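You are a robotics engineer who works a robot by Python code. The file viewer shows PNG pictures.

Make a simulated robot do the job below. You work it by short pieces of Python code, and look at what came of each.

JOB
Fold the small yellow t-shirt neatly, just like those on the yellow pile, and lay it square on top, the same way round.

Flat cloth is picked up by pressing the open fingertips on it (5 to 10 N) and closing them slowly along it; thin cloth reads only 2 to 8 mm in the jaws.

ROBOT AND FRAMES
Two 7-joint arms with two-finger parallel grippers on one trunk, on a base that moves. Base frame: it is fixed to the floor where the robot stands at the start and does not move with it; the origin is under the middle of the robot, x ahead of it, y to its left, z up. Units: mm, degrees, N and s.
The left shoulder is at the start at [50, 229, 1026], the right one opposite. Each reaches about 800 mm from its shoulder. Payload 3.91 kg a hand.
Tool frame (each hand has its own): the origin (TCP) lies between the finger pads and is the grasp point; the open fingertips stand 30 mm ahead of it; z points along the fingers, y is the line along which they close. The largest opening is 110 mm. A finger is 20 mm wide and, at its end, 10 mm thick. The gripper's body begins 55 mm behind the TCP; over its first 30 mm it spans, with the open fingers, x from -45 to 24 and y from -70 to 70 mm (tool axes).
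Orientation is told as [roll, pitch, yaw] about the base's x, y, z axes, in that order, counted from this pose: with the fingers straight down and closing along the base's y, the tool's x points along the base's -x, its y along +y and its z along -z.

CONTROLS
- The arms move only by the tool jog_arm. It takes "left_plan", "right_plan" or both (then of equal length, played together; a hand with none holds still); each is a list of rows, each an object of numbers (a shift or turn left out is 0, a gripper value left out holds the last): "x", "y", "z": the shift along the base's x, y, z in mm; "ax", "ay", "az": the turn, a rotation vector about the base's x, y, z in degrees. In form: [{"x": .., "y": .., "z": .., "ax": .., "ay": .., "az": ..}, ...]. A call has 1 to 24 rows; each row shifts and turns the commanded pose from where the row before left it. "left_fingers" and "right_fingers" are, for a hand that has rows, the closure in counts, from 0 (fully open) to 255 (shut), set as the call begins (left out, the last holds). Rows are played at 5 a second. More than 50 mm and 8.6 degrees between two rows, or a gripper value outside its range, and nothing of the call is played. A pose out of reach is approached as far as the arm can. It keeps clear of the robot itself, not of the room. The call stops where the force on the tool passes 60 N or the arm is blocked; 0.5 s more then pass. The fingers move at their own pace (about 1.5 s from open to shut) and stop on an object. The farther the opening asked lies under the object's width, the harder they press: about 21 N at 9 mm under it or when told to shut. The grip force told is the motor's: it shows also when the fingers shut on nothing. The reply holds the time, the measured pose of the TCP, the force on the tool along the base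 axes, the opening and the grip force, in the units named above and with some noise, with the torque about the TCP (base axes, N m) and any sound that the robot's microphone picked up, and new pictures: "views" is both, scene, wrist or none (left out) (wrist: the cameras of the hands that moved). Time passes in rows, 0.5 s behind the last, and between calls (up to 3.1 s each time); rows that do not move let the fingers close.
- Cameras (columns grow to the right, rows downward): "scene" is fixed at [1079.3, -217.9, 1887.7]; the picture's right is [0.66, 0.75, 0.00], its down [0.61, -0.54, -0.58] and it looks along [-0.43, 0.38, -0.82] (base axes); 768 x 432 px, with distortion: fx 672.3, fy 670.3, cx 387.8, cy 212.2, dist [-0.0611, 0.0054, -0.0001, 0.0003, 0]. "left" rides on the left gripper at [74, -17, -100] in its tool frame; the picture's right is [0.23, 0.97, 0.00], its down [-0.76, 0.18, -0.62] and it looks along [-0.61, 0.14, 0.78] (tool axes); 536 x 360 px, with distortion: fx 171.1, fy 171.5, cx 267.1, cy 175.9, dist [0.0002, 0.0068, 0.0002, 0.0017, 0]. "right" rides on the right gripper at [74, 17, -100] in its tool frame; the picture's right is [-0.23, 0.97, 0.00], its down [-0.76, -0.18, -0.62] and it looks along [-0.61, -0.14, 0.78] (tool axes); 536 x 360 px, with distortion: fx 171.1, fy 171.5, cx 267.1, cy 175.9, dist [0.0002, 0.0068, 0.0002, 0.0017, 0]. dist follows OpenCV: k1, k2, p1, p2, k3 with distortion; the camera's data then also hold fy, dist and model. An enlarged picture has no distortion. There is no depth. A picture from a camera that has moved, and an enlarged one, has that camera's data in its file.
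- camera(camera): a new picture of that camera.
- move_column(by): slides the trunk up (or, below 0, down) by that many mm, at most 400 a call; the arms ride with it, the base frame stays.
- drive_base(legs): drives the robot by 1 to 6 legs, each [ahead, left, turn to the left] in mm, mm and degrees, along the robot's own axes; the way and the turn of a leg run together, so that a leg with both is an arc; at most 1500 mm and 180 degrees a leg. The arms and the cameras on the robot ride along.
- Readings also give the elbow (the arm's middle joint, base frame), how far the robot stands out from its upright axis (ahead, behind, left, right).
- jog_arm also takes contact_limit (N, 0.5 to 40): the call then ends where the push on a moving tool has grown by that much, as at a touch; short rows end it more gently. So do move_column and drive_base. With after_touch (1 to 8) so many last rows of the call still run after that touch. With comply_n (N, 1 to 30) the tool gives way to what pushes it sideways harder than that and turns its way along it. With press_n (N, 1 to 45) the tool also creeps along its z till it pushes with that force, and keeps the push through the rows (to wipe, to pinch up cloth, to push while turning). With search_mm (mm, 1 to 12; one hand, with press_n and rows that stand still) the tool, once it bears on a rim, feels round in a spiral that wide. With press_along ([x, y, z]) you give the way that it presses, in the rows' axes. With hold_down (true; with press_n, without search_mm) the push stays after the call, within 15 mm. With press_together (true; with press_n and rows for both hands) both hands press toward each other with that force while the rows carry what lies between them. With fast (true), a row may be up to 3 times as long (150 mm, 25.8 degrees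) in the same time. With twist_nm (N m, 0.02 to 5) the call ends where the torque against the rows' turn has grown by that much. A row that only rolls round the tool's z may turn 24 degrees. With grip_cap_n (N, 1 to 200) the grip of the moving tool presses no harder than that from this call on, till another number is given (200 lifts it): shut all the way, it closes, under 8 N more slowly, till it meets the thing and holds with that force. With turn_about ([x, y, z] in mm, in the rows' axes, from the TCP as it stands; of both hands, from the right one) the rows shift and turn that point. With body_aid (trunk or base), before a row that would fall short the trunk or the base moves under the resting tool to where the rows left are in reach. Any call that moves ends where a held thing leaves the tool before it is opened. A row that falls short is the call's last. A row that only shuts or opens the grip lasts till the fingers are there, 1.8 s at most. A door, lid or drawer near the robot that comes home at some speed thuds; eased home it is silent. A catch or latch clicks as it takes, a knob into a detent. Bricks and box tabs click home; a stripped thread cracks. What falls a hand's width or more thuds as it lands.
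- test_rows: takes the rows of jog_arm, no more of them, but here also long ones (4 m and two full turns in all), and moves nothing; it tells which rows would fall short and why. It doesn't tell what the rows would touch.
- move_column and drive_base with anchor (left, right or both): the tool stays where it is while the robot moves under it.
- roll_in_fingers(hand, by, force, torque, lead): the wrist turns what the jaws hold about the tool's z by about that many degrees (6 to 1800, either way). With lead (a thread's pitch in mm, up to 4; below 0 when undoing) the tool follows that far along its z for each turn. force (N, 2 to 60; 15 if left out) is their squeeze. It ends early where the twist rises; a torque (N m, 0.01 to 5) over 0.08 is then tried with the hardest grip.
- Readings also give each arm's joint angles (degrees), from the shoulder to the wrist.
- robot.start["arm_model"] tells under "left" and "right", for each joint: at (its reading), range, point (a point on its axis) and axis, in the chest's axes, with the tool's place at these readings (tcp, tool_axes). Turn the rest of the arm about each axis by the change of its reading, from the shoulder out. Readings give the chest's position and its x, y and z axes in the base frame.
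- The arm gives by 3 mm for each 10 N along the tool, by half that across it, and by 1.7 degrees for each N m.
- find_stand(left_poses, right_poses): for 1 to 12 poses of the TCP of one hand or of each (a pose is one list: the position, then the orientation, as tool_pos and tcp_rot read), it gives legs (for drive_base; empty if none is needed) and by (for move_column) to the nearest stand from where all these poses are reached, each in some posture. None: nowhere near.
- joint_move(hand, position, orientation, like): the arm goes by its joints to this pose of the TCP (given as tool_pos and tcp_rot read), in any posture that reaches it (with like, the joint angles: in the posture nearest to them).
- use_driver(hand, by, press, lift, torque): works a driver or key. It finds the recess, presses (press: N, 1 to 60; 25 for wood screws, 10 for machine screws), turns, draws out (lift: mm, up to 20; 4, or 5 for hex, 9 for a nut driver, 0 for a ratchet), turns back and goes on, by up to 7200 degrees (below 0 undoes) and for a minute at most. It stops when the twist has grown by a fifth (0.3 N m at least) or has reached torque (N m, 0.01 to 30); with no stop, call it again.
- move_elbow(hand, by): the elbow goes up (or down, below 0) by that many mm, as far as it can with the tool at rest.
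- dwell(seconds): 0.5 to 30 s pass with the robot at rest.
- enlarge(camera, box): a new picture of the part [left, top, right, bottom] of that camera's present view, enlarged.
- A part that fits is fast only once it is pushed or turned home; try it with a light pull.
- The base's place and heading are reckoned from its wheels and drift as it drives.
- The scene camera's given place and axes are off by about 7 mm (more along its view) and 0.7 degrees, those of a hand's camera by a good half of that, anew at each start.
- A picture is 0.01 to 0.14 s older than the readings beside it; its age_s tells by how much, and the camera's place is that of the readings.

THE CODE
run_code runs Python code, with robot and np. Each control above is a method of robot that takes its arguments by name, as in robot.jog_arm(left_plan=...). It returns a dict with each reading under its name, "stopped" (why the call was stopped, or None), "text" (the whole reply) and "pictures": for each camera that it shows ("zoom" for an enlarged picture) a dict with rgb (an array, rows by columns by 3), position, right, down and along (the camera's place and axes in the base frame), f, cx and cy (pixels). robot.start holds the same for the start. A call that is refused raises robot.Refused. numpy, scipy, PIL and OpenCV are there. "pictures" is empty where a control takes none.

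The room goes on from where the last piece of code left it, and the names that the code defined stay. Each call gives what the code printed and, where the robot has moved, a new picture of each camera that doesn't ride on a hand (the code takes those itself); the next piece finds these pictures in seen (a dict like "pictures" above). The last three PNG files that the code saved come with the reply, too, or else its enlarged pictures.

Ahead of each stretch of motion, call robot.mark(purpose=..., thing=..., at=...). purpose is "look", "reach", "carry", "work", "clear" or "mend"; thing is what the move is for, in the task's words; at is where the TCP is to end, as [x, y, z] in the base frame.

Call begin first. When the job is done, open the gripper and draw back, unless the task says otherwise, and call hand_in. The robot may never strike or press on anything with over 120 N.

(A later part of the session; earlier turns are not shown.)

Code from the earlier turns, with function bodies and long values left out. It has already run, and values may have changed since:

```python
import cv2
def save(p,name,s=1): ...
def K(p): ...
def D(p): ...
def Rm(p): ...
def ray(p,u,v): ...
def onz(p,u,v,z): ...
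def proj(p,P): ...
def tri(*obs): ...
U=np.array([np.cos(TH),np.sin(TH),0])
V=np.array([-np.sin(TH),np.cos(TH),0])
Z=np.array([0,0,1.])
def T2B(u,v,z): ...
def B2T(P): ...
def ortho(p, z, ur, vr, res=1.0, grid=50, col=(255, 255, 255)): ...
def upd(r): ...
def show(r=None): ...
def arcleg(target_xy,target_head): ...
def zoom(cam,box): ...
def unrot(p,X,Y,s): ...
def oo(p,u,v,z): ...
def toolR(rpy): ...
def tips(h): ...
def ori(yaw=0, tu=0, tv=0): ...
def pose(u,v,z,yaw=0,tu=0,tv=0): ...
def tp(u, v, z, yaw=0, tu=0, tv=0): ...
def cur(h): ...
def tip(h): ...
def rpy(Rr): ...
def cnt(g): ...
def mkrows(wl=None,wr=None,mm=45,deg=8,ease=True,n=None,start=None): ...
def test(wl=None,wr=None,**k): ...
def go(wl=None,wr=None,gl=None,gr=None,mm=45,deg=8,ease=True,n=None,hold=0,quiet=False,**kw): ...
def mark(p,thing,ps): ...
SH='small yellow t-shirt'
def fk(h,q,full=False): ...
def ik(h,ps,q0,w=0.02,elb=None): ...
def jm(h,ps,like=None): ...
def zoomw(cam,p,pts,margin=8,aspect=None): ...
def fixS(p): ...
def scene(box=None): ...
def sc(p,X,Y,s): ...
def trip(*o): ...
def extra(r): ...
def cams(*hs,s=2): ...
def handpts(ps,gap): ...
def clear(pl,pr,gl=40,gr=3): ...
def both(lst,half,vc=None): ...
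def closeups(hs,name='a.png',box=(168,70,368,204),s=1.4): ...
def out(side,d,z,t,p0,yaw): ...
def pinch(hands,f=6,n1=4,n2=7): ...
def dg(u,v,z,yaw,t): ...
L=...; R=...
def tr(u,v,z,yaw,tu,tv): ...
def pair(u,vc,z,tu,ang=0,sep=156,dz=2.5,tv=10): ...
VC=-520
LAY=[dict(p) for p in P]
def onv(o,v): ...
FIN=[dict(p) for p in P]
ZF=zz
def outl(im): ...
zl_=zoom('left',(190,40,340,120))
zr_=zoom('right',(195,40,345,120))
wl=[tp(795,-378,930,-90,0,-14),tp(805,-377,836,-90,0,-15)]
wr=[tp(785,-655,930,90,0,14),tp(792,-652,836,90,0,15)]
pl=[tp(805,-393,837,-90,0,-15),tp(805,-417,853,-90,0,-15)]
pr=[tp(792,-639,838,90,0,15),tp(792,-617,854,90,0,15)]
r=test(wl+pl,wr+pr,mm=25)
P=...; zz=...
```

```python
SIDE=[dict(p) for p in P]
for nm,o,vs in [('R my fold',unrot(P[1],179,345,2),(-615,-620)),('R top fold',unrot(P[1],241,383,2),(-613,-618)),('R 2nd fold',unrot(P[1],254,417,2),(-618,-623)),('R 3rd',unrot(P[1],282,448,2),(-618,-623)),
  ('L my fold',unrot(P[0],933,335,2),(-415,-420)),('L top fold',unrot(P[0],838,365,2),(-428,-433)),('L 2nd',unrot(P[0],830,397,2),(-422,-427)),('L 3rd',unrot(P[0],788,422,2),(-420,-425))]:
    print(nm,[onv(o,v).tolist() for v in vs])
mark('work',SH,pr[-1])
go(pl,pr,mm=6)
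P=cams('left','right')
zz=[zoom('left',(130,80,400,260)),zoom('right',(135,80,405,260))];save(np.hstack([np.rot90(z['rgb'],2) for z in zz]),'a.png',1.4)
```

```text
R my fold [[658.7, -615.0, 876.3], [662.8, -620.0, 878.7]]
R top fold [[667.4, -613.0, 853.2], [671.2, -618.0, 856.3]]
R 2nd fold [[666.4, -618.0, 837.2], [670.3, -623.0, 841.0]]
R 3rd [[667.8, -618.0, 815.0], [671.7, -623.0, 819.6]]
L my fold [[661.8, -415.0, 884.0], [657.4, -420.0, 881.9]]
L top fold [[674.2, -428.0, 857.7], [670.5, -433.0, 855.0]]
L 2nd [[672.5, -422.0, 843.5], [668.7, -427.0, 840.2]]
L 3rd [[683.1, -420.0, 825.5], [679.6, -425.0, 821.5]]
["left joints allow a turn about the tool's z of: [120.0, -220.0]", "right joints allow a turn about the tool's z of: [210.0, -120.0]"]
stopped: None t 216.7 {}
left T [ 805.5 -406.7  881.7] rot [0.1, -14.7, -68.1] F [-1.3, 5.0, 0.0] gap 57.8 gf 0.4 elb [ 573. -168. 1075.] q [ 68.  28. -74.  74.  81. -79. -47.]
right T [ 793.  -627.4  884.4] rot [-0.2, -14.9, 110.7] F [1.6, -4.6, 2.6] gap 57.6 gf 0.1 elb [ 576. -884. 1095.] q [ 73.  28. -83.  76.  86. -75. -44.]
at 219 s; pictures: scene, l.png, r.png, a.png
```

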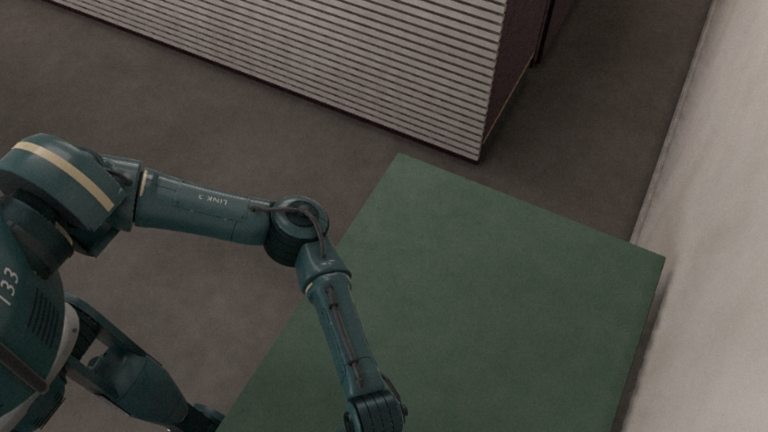

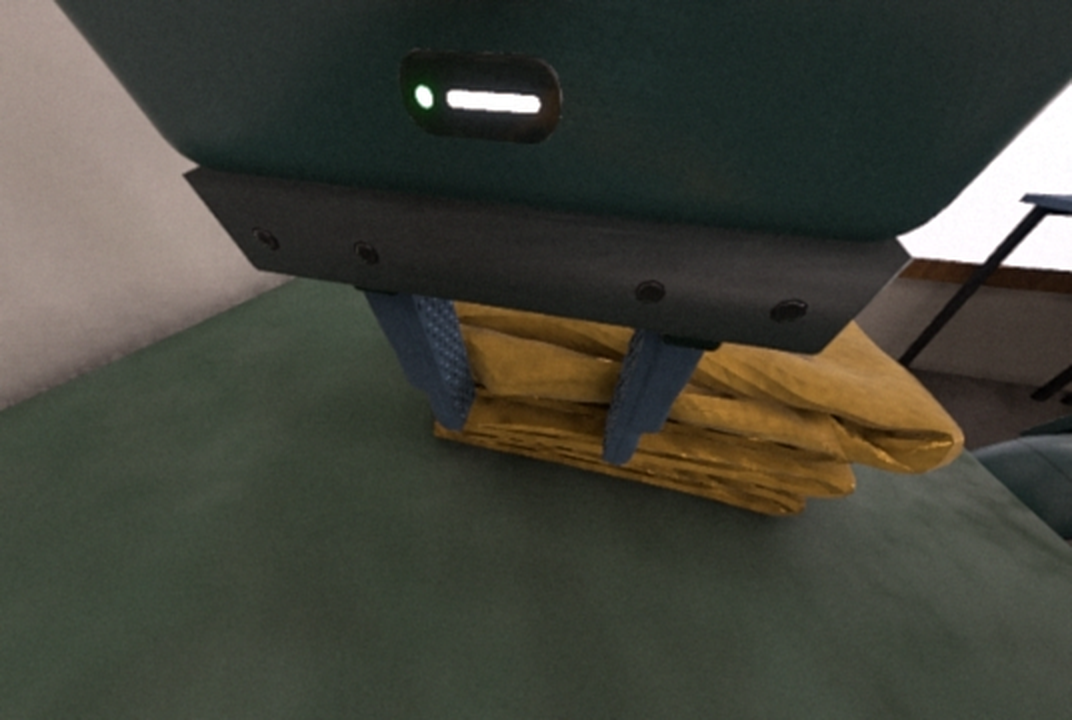

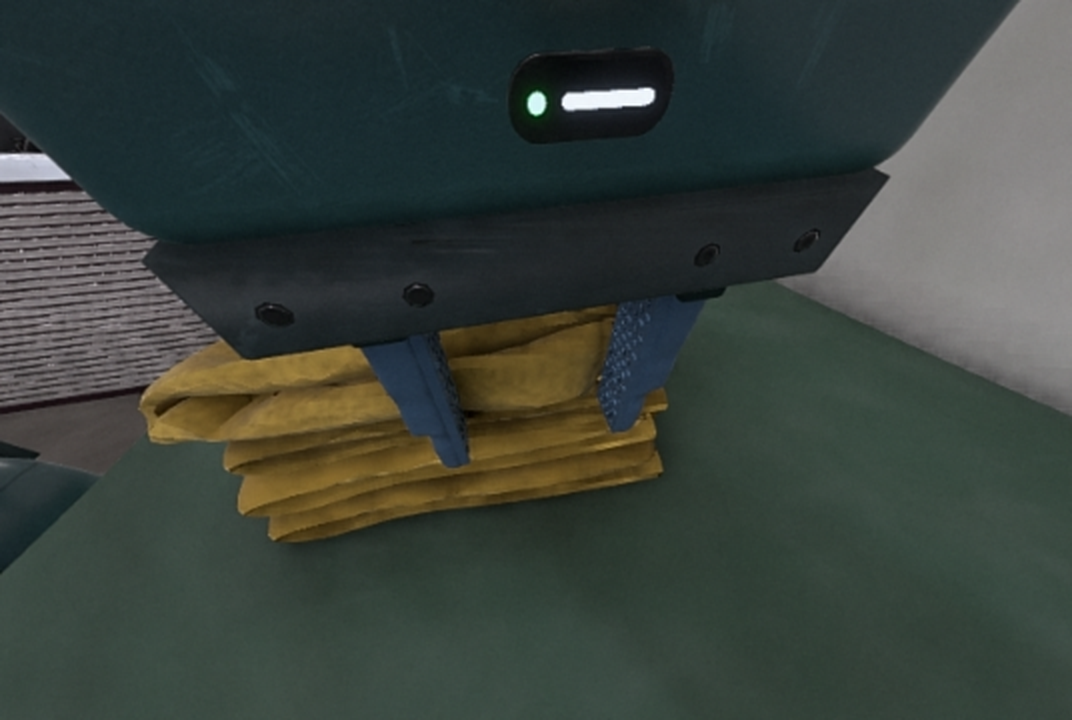

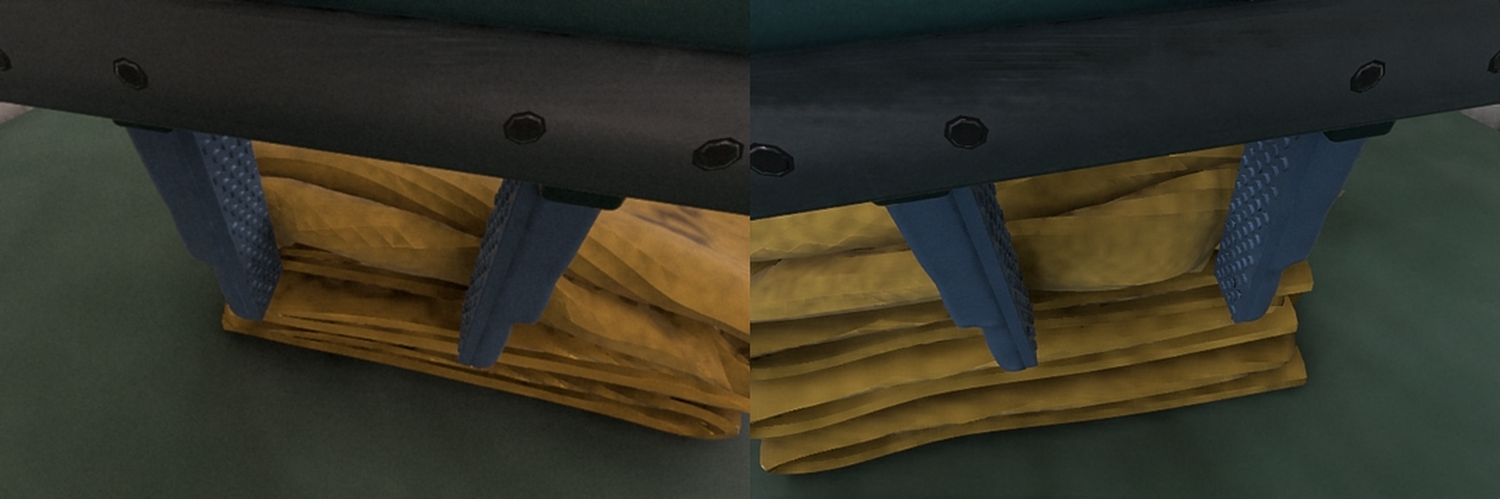

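```python
print(tip('left'),tip('right'))
fin=pair(755,VC,1060,2,0.5,sep=220)
wl=[tp(805,-405,862,-90,0,-15),tp(803,-383,905,-90,0,-15),fin[0]]
wr=[tp(792,-629,864,90,0,15),tp(790,-651,905,90,0,15),fin[1]]
r=test(wl,wr,mm=25)
if 'every row' in r['text']:
    mark('clear',SH,fin[1])
    go(wl[:2],wr[:2],mm=14,quiet=True)
    go(wl[2:],wr[2:],gl=110,gr=110,mm=40)
    P=cams('left','right')
    zz=[zoom('left',(150,0,390,170)),zoom('right',(150,0,390,170))];save(np.hstack([np.rot90(z['rgb'],2) for z in zz]),'a.png',1.4)
    save(np.hstack([outl(ortho(p,868,(600,960),(-680,-360),0.55)) for p in zz]),'b.png',1)
```

```text
[ 805.62855524 -414.28896918  852.68201161] [ 793.14741235 -619.68899624  855.40889425]
11 rows: every row is in reach
["left joints allow a turn about the tool's z of: [120.0, -220.0]", "right joints allow a turn about the tool's z of: [210.0, -120.0]"]
["left joints allow a turn about the tool's z of: [140.0, -200.0]", "right joints allow a turn about the tool's z of: [200.0, -140.0]"]
stopped: None t 222.5 {}
left T [ 753.5 -404.6 1089.8] rot [1.7, -10.4, -68.3] F [0.2, 0.0, -0.3] gap 109.8 gf 0.0 elb [ 579. -144. 1172.] q [  89.   33.  -69.   91.   93. -101.  -31.]
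right T [ 755.3 -635.  1087.1] rot [-1.9, -9.9, 112.3] F [0.1, 0.4, 0.0] gap 110.0 gf 0.0 elb [ 579. -900. 1190.] q [ 93.  31. -76.  89.  96. -97. -32.]
at 223 s; pictures: scene, r.png, a.png, b.png
```

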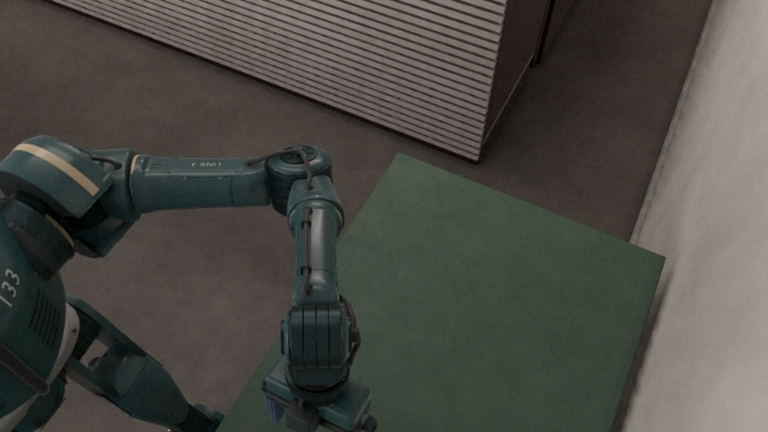

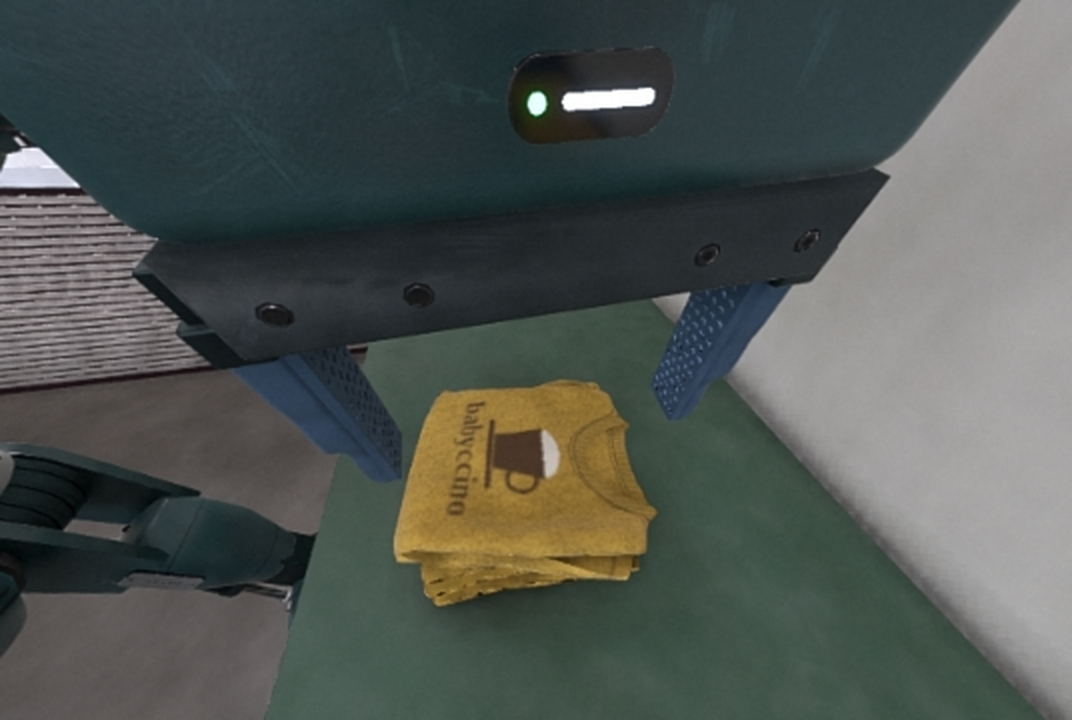

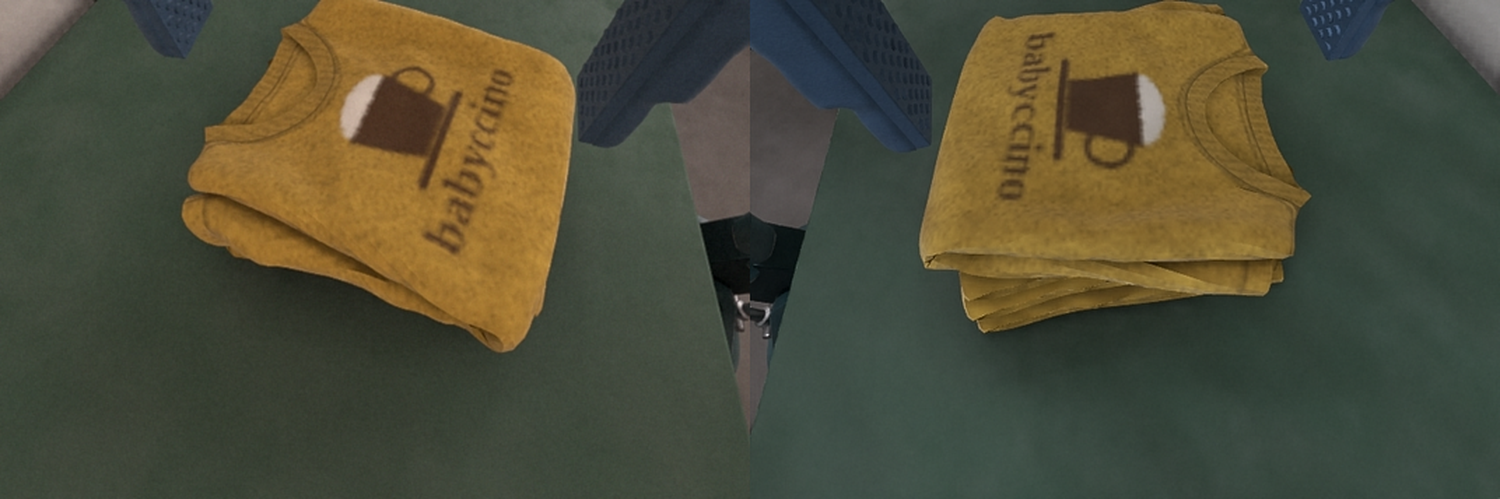

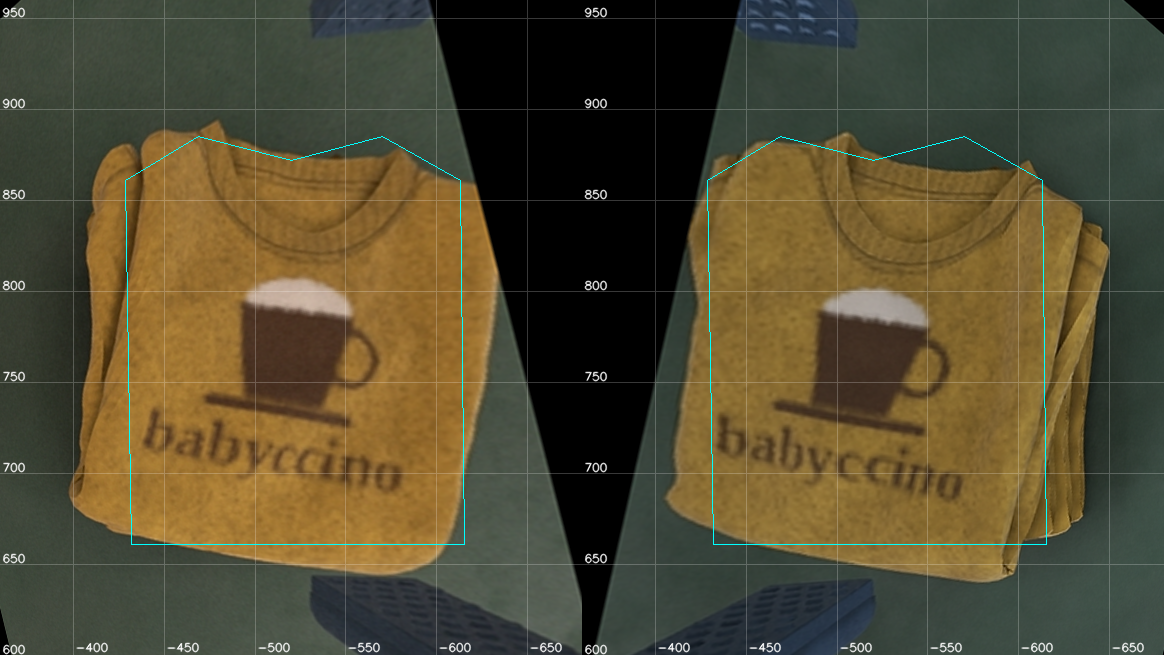

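```python
ROT=[dict(p) for p in P];ZR=zz
def shifted(p,d):
    q=dict(p);q['position']=(np.array(p['position'])+d[0]*U+d[1]*V+d[2]*Z).tolist();return q
PL=shifted(SIDE[0],(0.7,-37.9,16.3));PR=shifted(SIDE[1],(0.5,32.3,19.3))
def oz(o,z): return B2T(onz(*o,z)).round(1)
print('left fold corner before/pushed',oz(unrot(SIDE[0],933,335,2),880),oz(unrot(PL,962,440,2),880))
print('right fold corner before/pushed',oz(unrot(SIDE[1],179,345,2),877),oz(unrot(PR,140,405,2),877))
print('pile R 3rd',oz(unrot(SIDE[1],282,448,2),815),oz(unrot(PR,269,530,2),815))
print('pile L 3rd',oz(unrot(SIDE[0],788,422,2),818),oz(unrot(PL,804,505,2),818))
zl_=zoom('left',(190,30,340,130));zr_=zoom('right',(195,40,345,140))
save(np.rot90(zl_['rgb'],2),'a.png',2);save(np.rot90(zr_['rgb'],2),'b.png',2)
```

```text
left fold corner before/pushed [ 653.3 -424.6  880. ] [ 662.1 -417.9  880. ]
right fold corner before/pushed [ 659.9 -616.4  877. ] [ 639.4 -591.7  877. ]
pile R 3rd [ 667.8 -618.   815. ] [ 664.7 -617.2  815. ]
pile L 3rd [ 676.4 -429.4  818. ] [ 675.7 -428.1  818. ]
at 223 s; pictures: a.png, b.png
```

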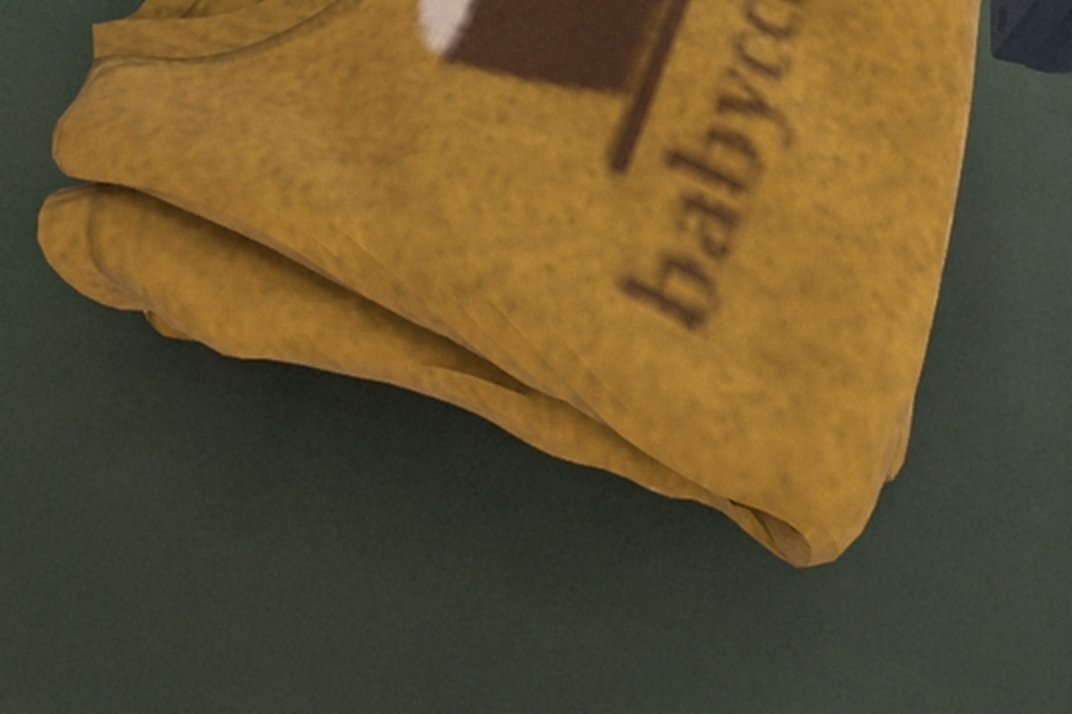

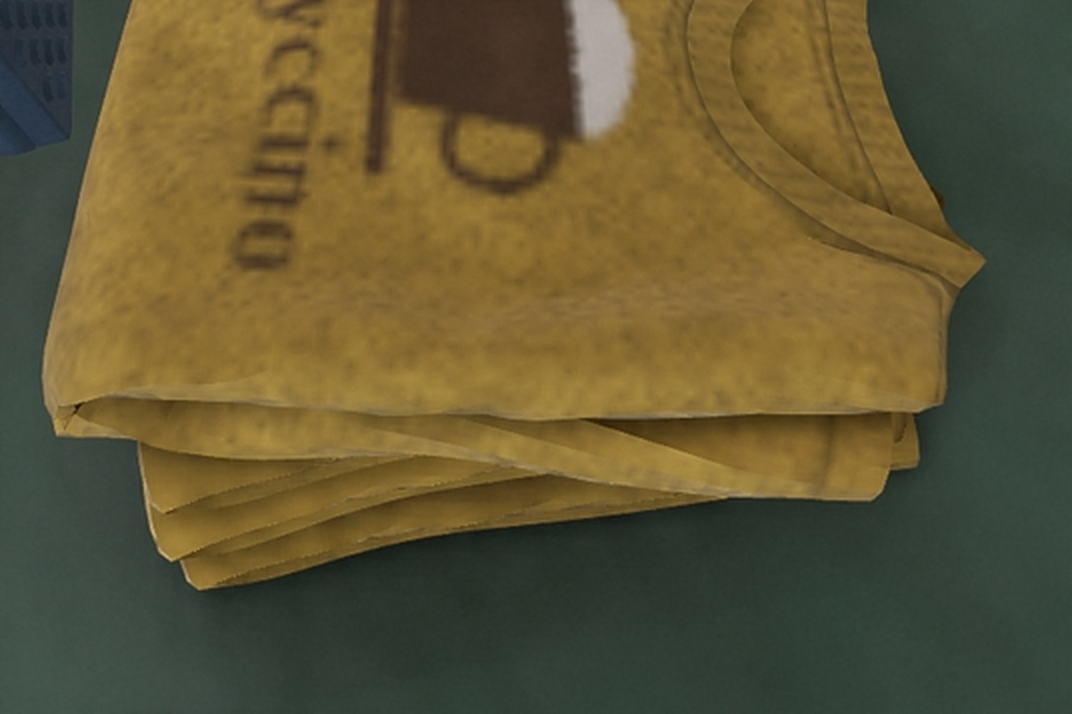

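```python
import os,glob
print(os.getcwd(),[(f,os.path.getsize(f)) for f in glob.glob('*.png')])
ims=[]
for k in ('zs','zs2','zs3','zs4','z1','z2'):
    ims.append(cv2.resize(globals()[k]['rgb'],(600,338)))
save(np.vstack([np.hstack(ims[:2]),np.hstack(ims[2:4]),np.hstack(ims[4:])]),'a.png',1)
save(np.hstack([np.rot90(L['rgb'],2),np.rot90(R['rgb'],2)]),'b.png',1.3)
```

```text
/workdir/runs/start0 [('r.png', 583582), ('a.png', 665683), ('c.png', 533881), ('s.png', 832472), ('l.png', 686873), ('z.png', 206946), ('o.png', 651253), ('b.png', 563705)]
at 223 s; pictures: a.png, b.png
```

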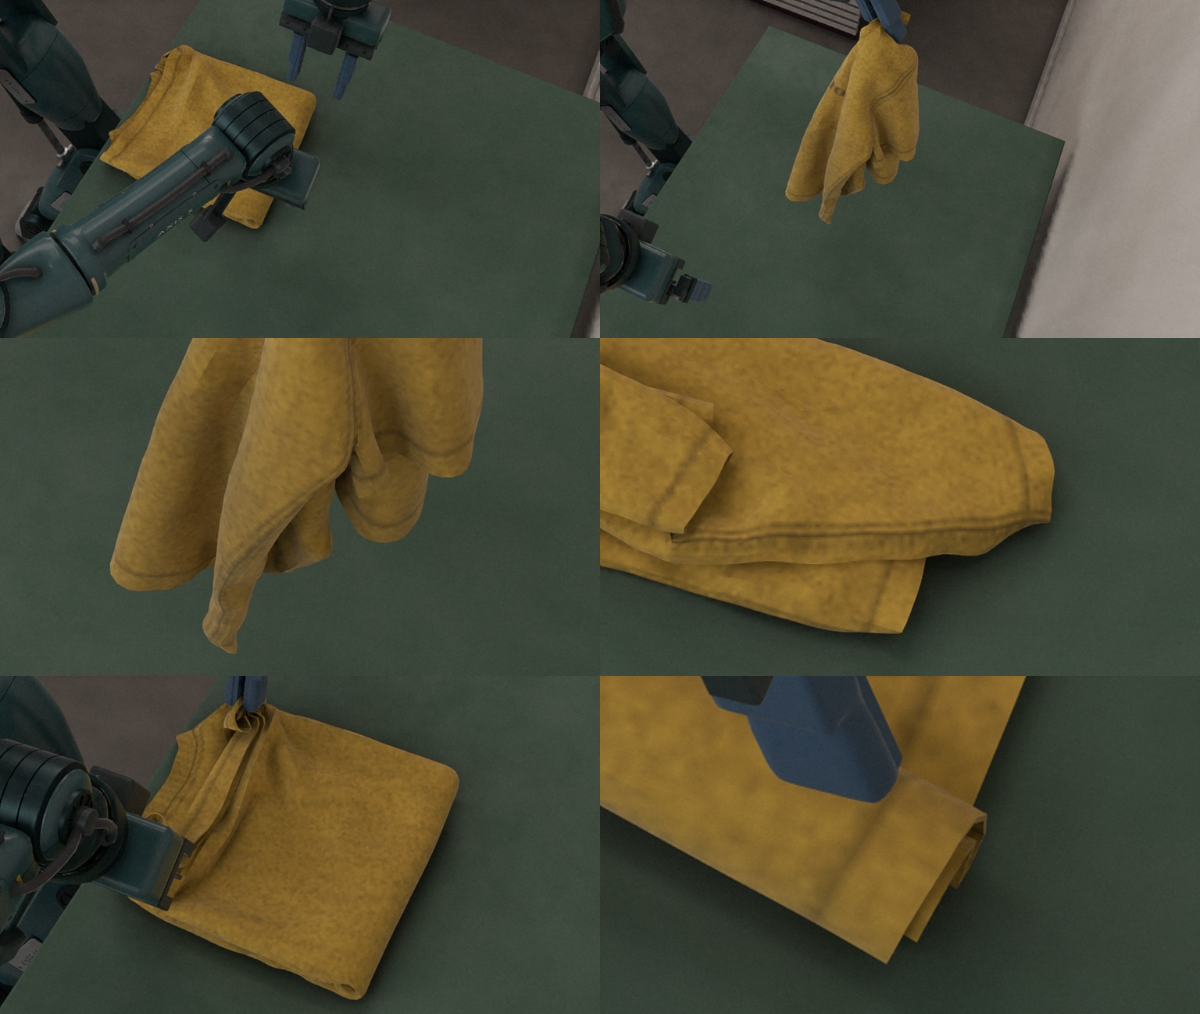

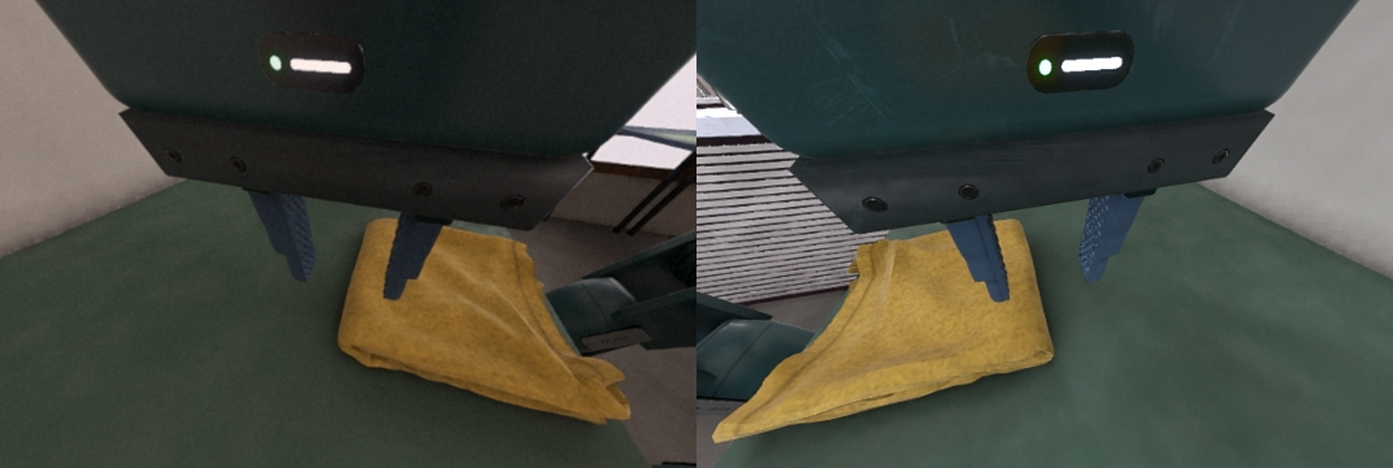

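View /workdir/runs/start0/o.png

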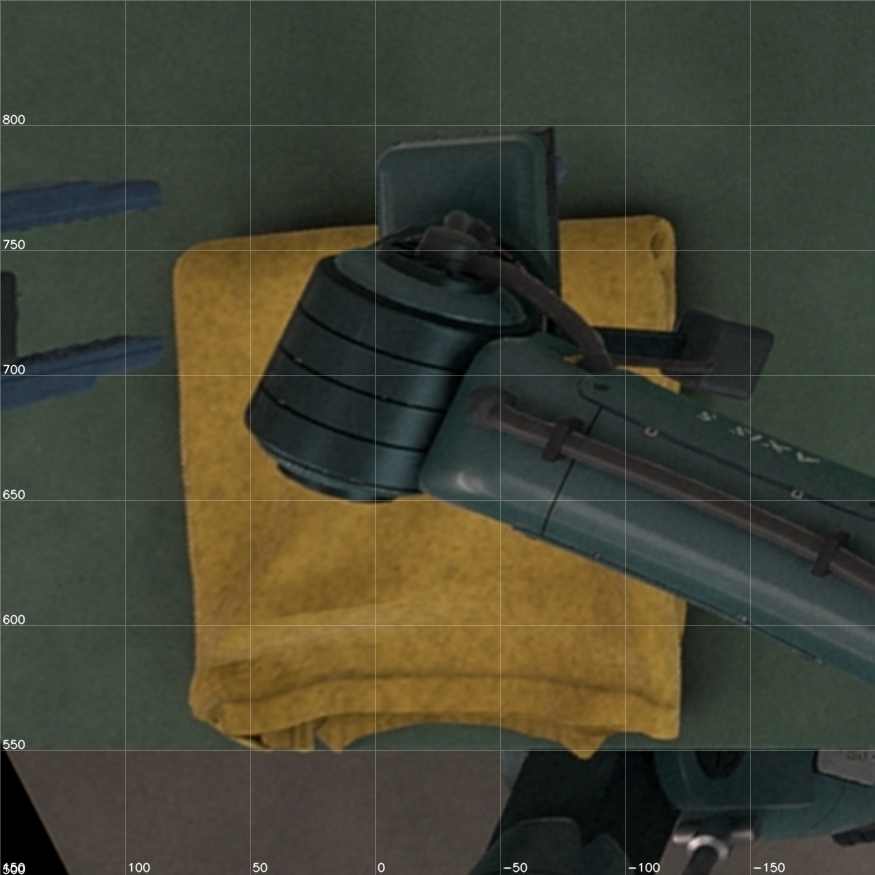

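```python
a=zoom('left',(295,60,345,110));b=zoom('right',(200,55,270,105))
save(np.rot90(a['rgb'],2),'a.png',2);save(np.rot90(b['rgb'],2),'b.png',2)
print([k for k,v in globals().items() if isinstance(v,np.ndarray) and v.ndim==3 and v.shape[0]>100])
```

```text
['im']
at 223 s; pictures: a.png, b.png
```

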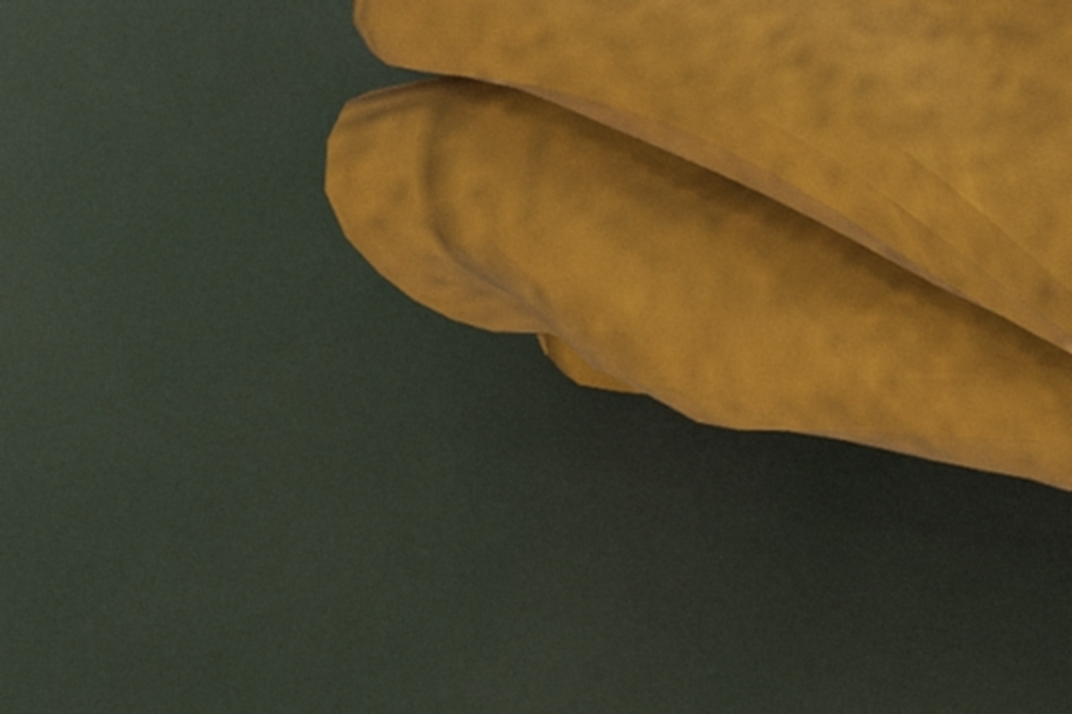

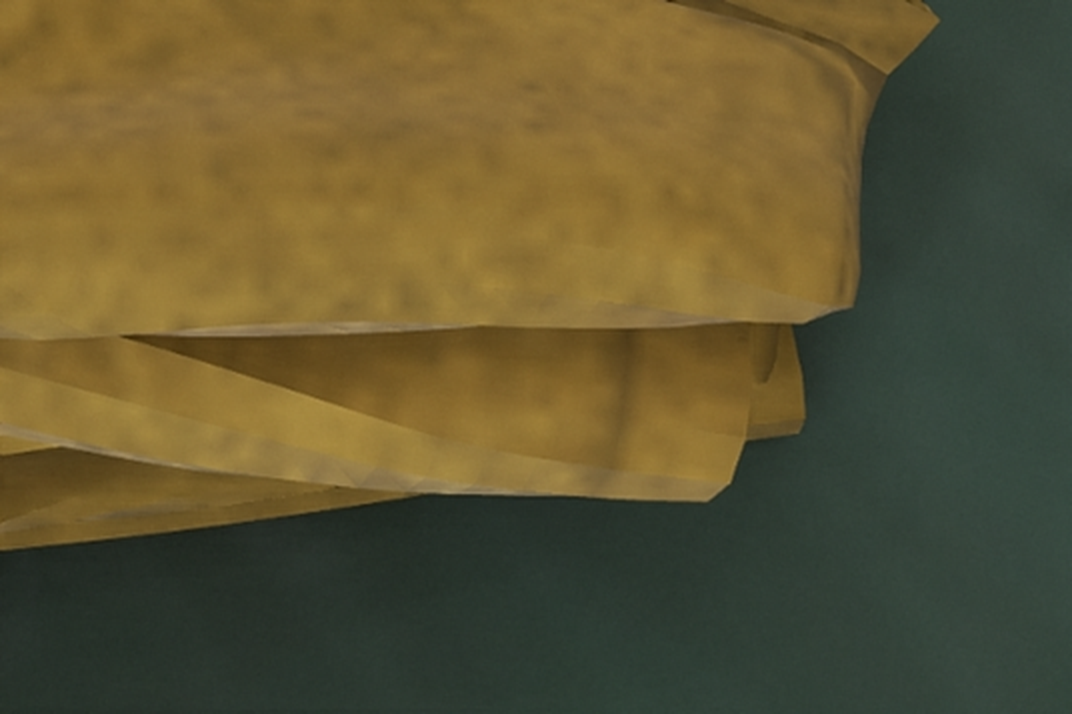

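```python
a=ortho(ZR[0],876,(620,920),(-560,-380),0.4,grid=20);b=ortho(ZR[1],872,(620,920),(-670,-490),0.4,grid=20)
save(np.hstack([a,b]),'a.png',1.1)
a=ortho(ZF[0],876,(620,920),(-560,-380),0.4,grid=20);b=ortho(ZF[1],872,(620,920),(-670,-490),0.4,grid=20)
save(np.hstack([a,b]),'b.png',1.1)
```

```text
at 223 s; pictures: a.png, b.png
```

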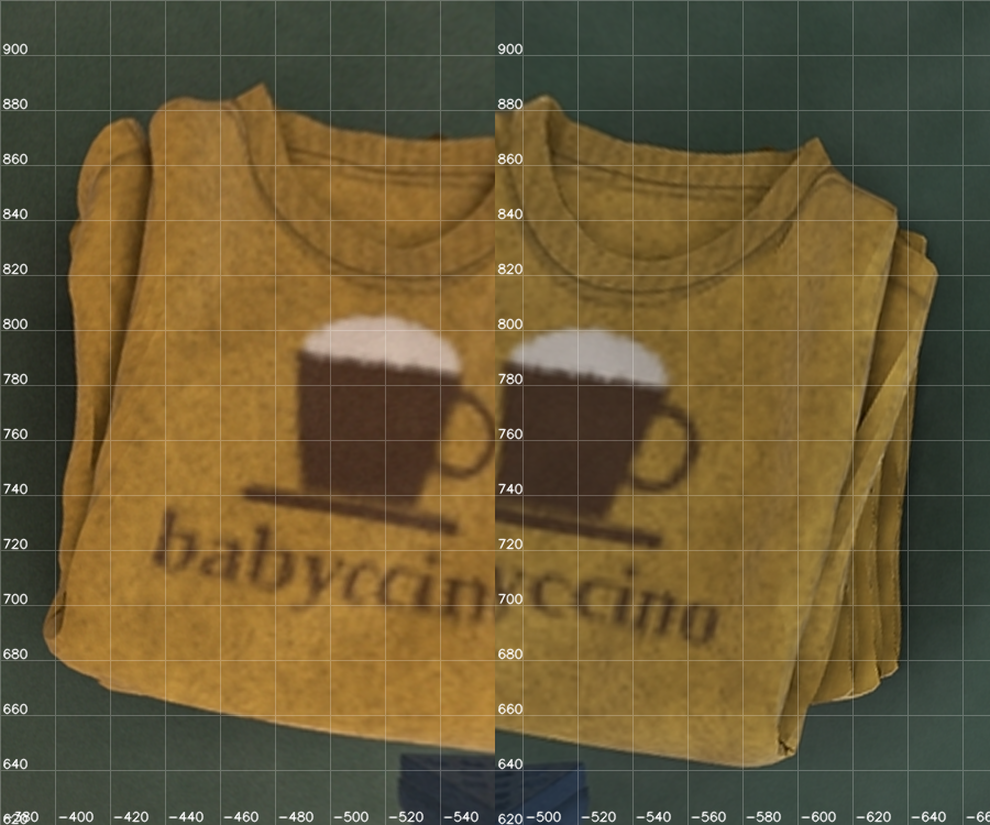

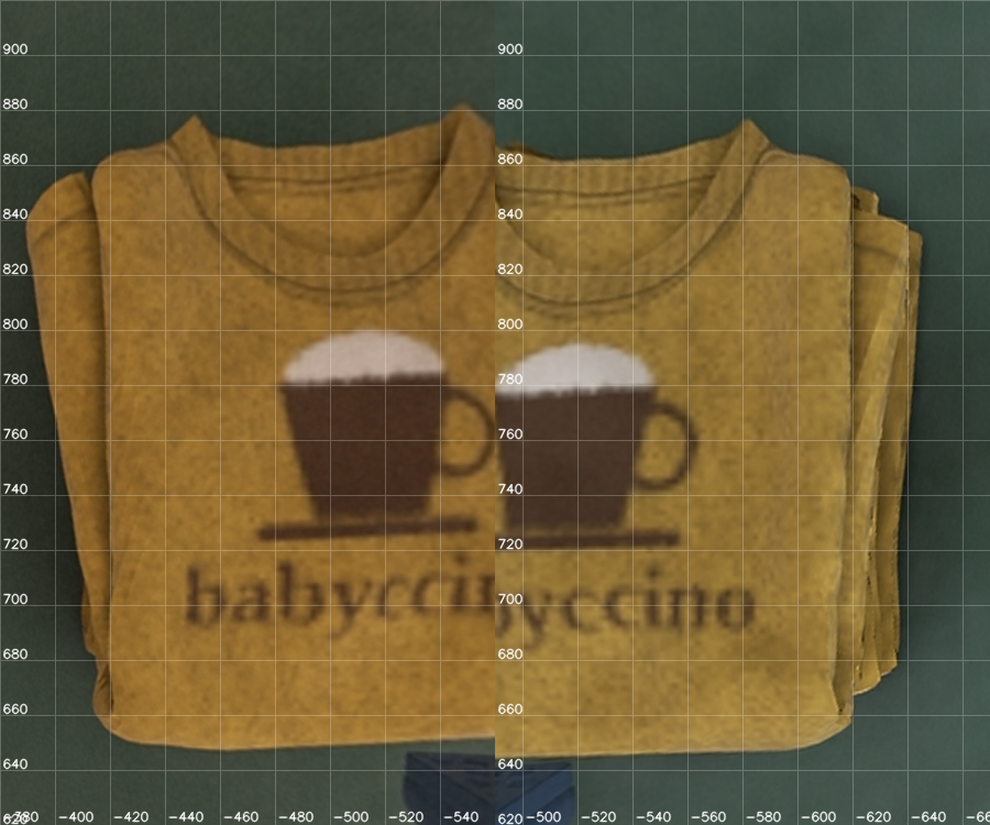

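```python
wl=[tp(880,-422,950,-30,12,-3),tp(904,-424,863,0,15,0)]
wr=[tp(640,-575,950,90,0,8),tp(621,-560,861,90,0,6)]
pl=[tp(892,-423,863,0,15,0),tp(869,-405,863,0,15,0)]
pr=[tp(631,-561,861,90,0,6),tp(640,-585,861,90,0,6)]
r=test(wl+pl,wr+pr,mm=30)
print([round(clear(a,b,2,2)) for a,b in zip(wl+pl,wr+pr)])
if 'every row' in r['text']:
    mark('mend',SH,pl[-1])
    go(wl,wr,gl=3,gr=3,mm=35)
    P=cams('left','right')
```

```text
14 rows: every row is in reach
[148, 129, 115, 135]
["left joints allow a turn about the tool's z of: [210.0, -140.0]", "right joints allow a turn about the tool's z of: [190.0, -170.0]"]
stopped: None t 225.6 {}
left T [ 896.3 -424.5  890.7] rot [0.3, -14.7, 21.1] F [0.7, -0.2, 0.0] gap 3.4 gf 0.1 elb [ 605. -250. 1092.] q [ 74.  13. -77.  53.  62. -77.  41.]
right T [ 620.9 -562.5  891.1] rot [0.0, -5.9, 111.5] F [0.0, -0.1, 0.1] gap 2.2 gf 0.1 elb [ 580. -879. 1101.] q [ 76.  27. -92. 113.  75. -81.  -4.]
at 226 s; pictures: scene, l.png, r.png
```

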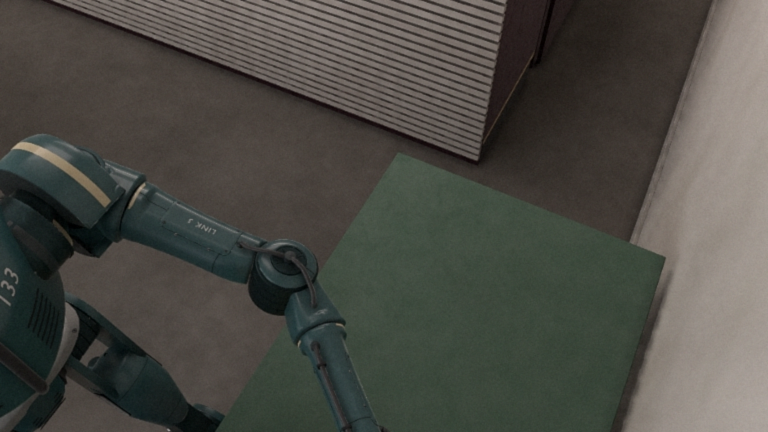

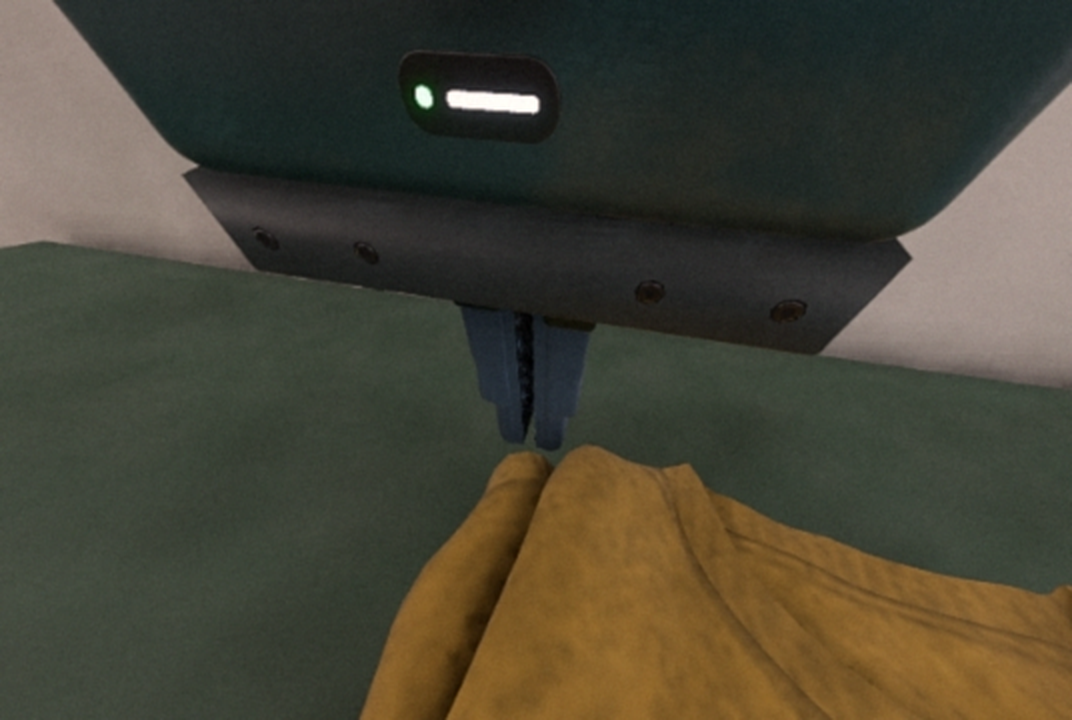

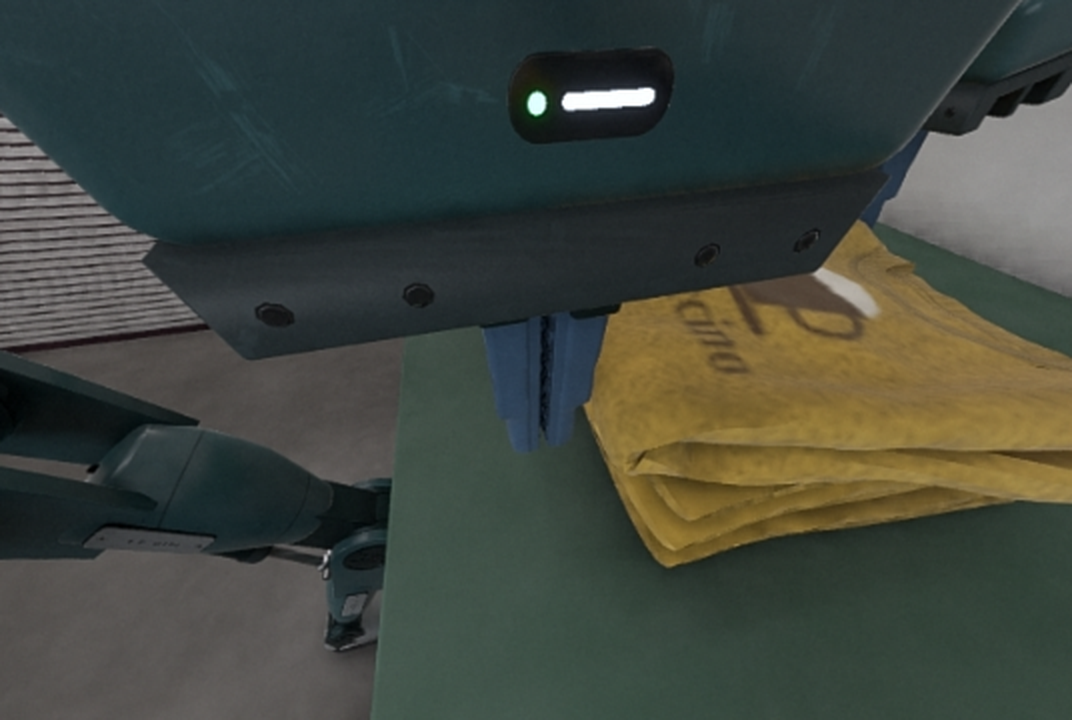

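```python
print('tube end',trip(unrot(P[0],525,453,2),unrot(ZR[0],182,212,1.4)))
print('shoulder',trip(unrot(P[0],588,445,2),unrot(ZR[0],189,174,1.4)))
print('collar tip',trip(unrot(P[0],691,465,2),unrot(ZR[0],205,127,1.4)))
PRE=[dict(p) for p in P]
pl=[tp(892,-424,863,0,15,0),tp(869,-406,863,0,15,0)]
mark('work',SH,pl[-1])
go(pl,pr,mm=6)
P=cams('left','right')
a=ortho(P[0],876,(620,920),(-600,-380),0.4,grid=20);b=ortho(P[1],874,(620,920),(-670,-450),0.4,grid=20)
save(np.hstack([a,b]),'a.png',1)
```

```text
tube end (array([ 880.9, -424.6,  865.2]), array([0.8, 0.8]))
shoulder (array([ 888. , -447. ,  868.2]), array([1.1, 1.1]))
collar tip (array([ 904.3, -491.3,  850.5]), array([1.9, 1.9]))
["left joints allow a turn about the tool's z of: [220.0, -170.0]", "right joints allow a turn about the tool's z of: [200.0, -160.0]"]
stopped: None t 227.9 {}
left T [ 861.5 -405.   892.7] rot [-0.2, -15.2, 21.2] F [0.2, 0.1, -0.4] gap 3.4 gf 0.1 elb [ 590. -200. 1087.] q [ 72.  22. -78.  70.  62. -78.  48.]
right T [ 639.8 -589.1  891.5] rot [0.1, -6.3, 111.2] F [-0.1, 0.2, 0.1] gap 2.2 gf 0.0 elb [ 571. -901. 1104.] q [ 76.  31. -91. 112.  76. -80. -10.]
at 228 s; pictures: scene, l.png, r.png, a.png
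```

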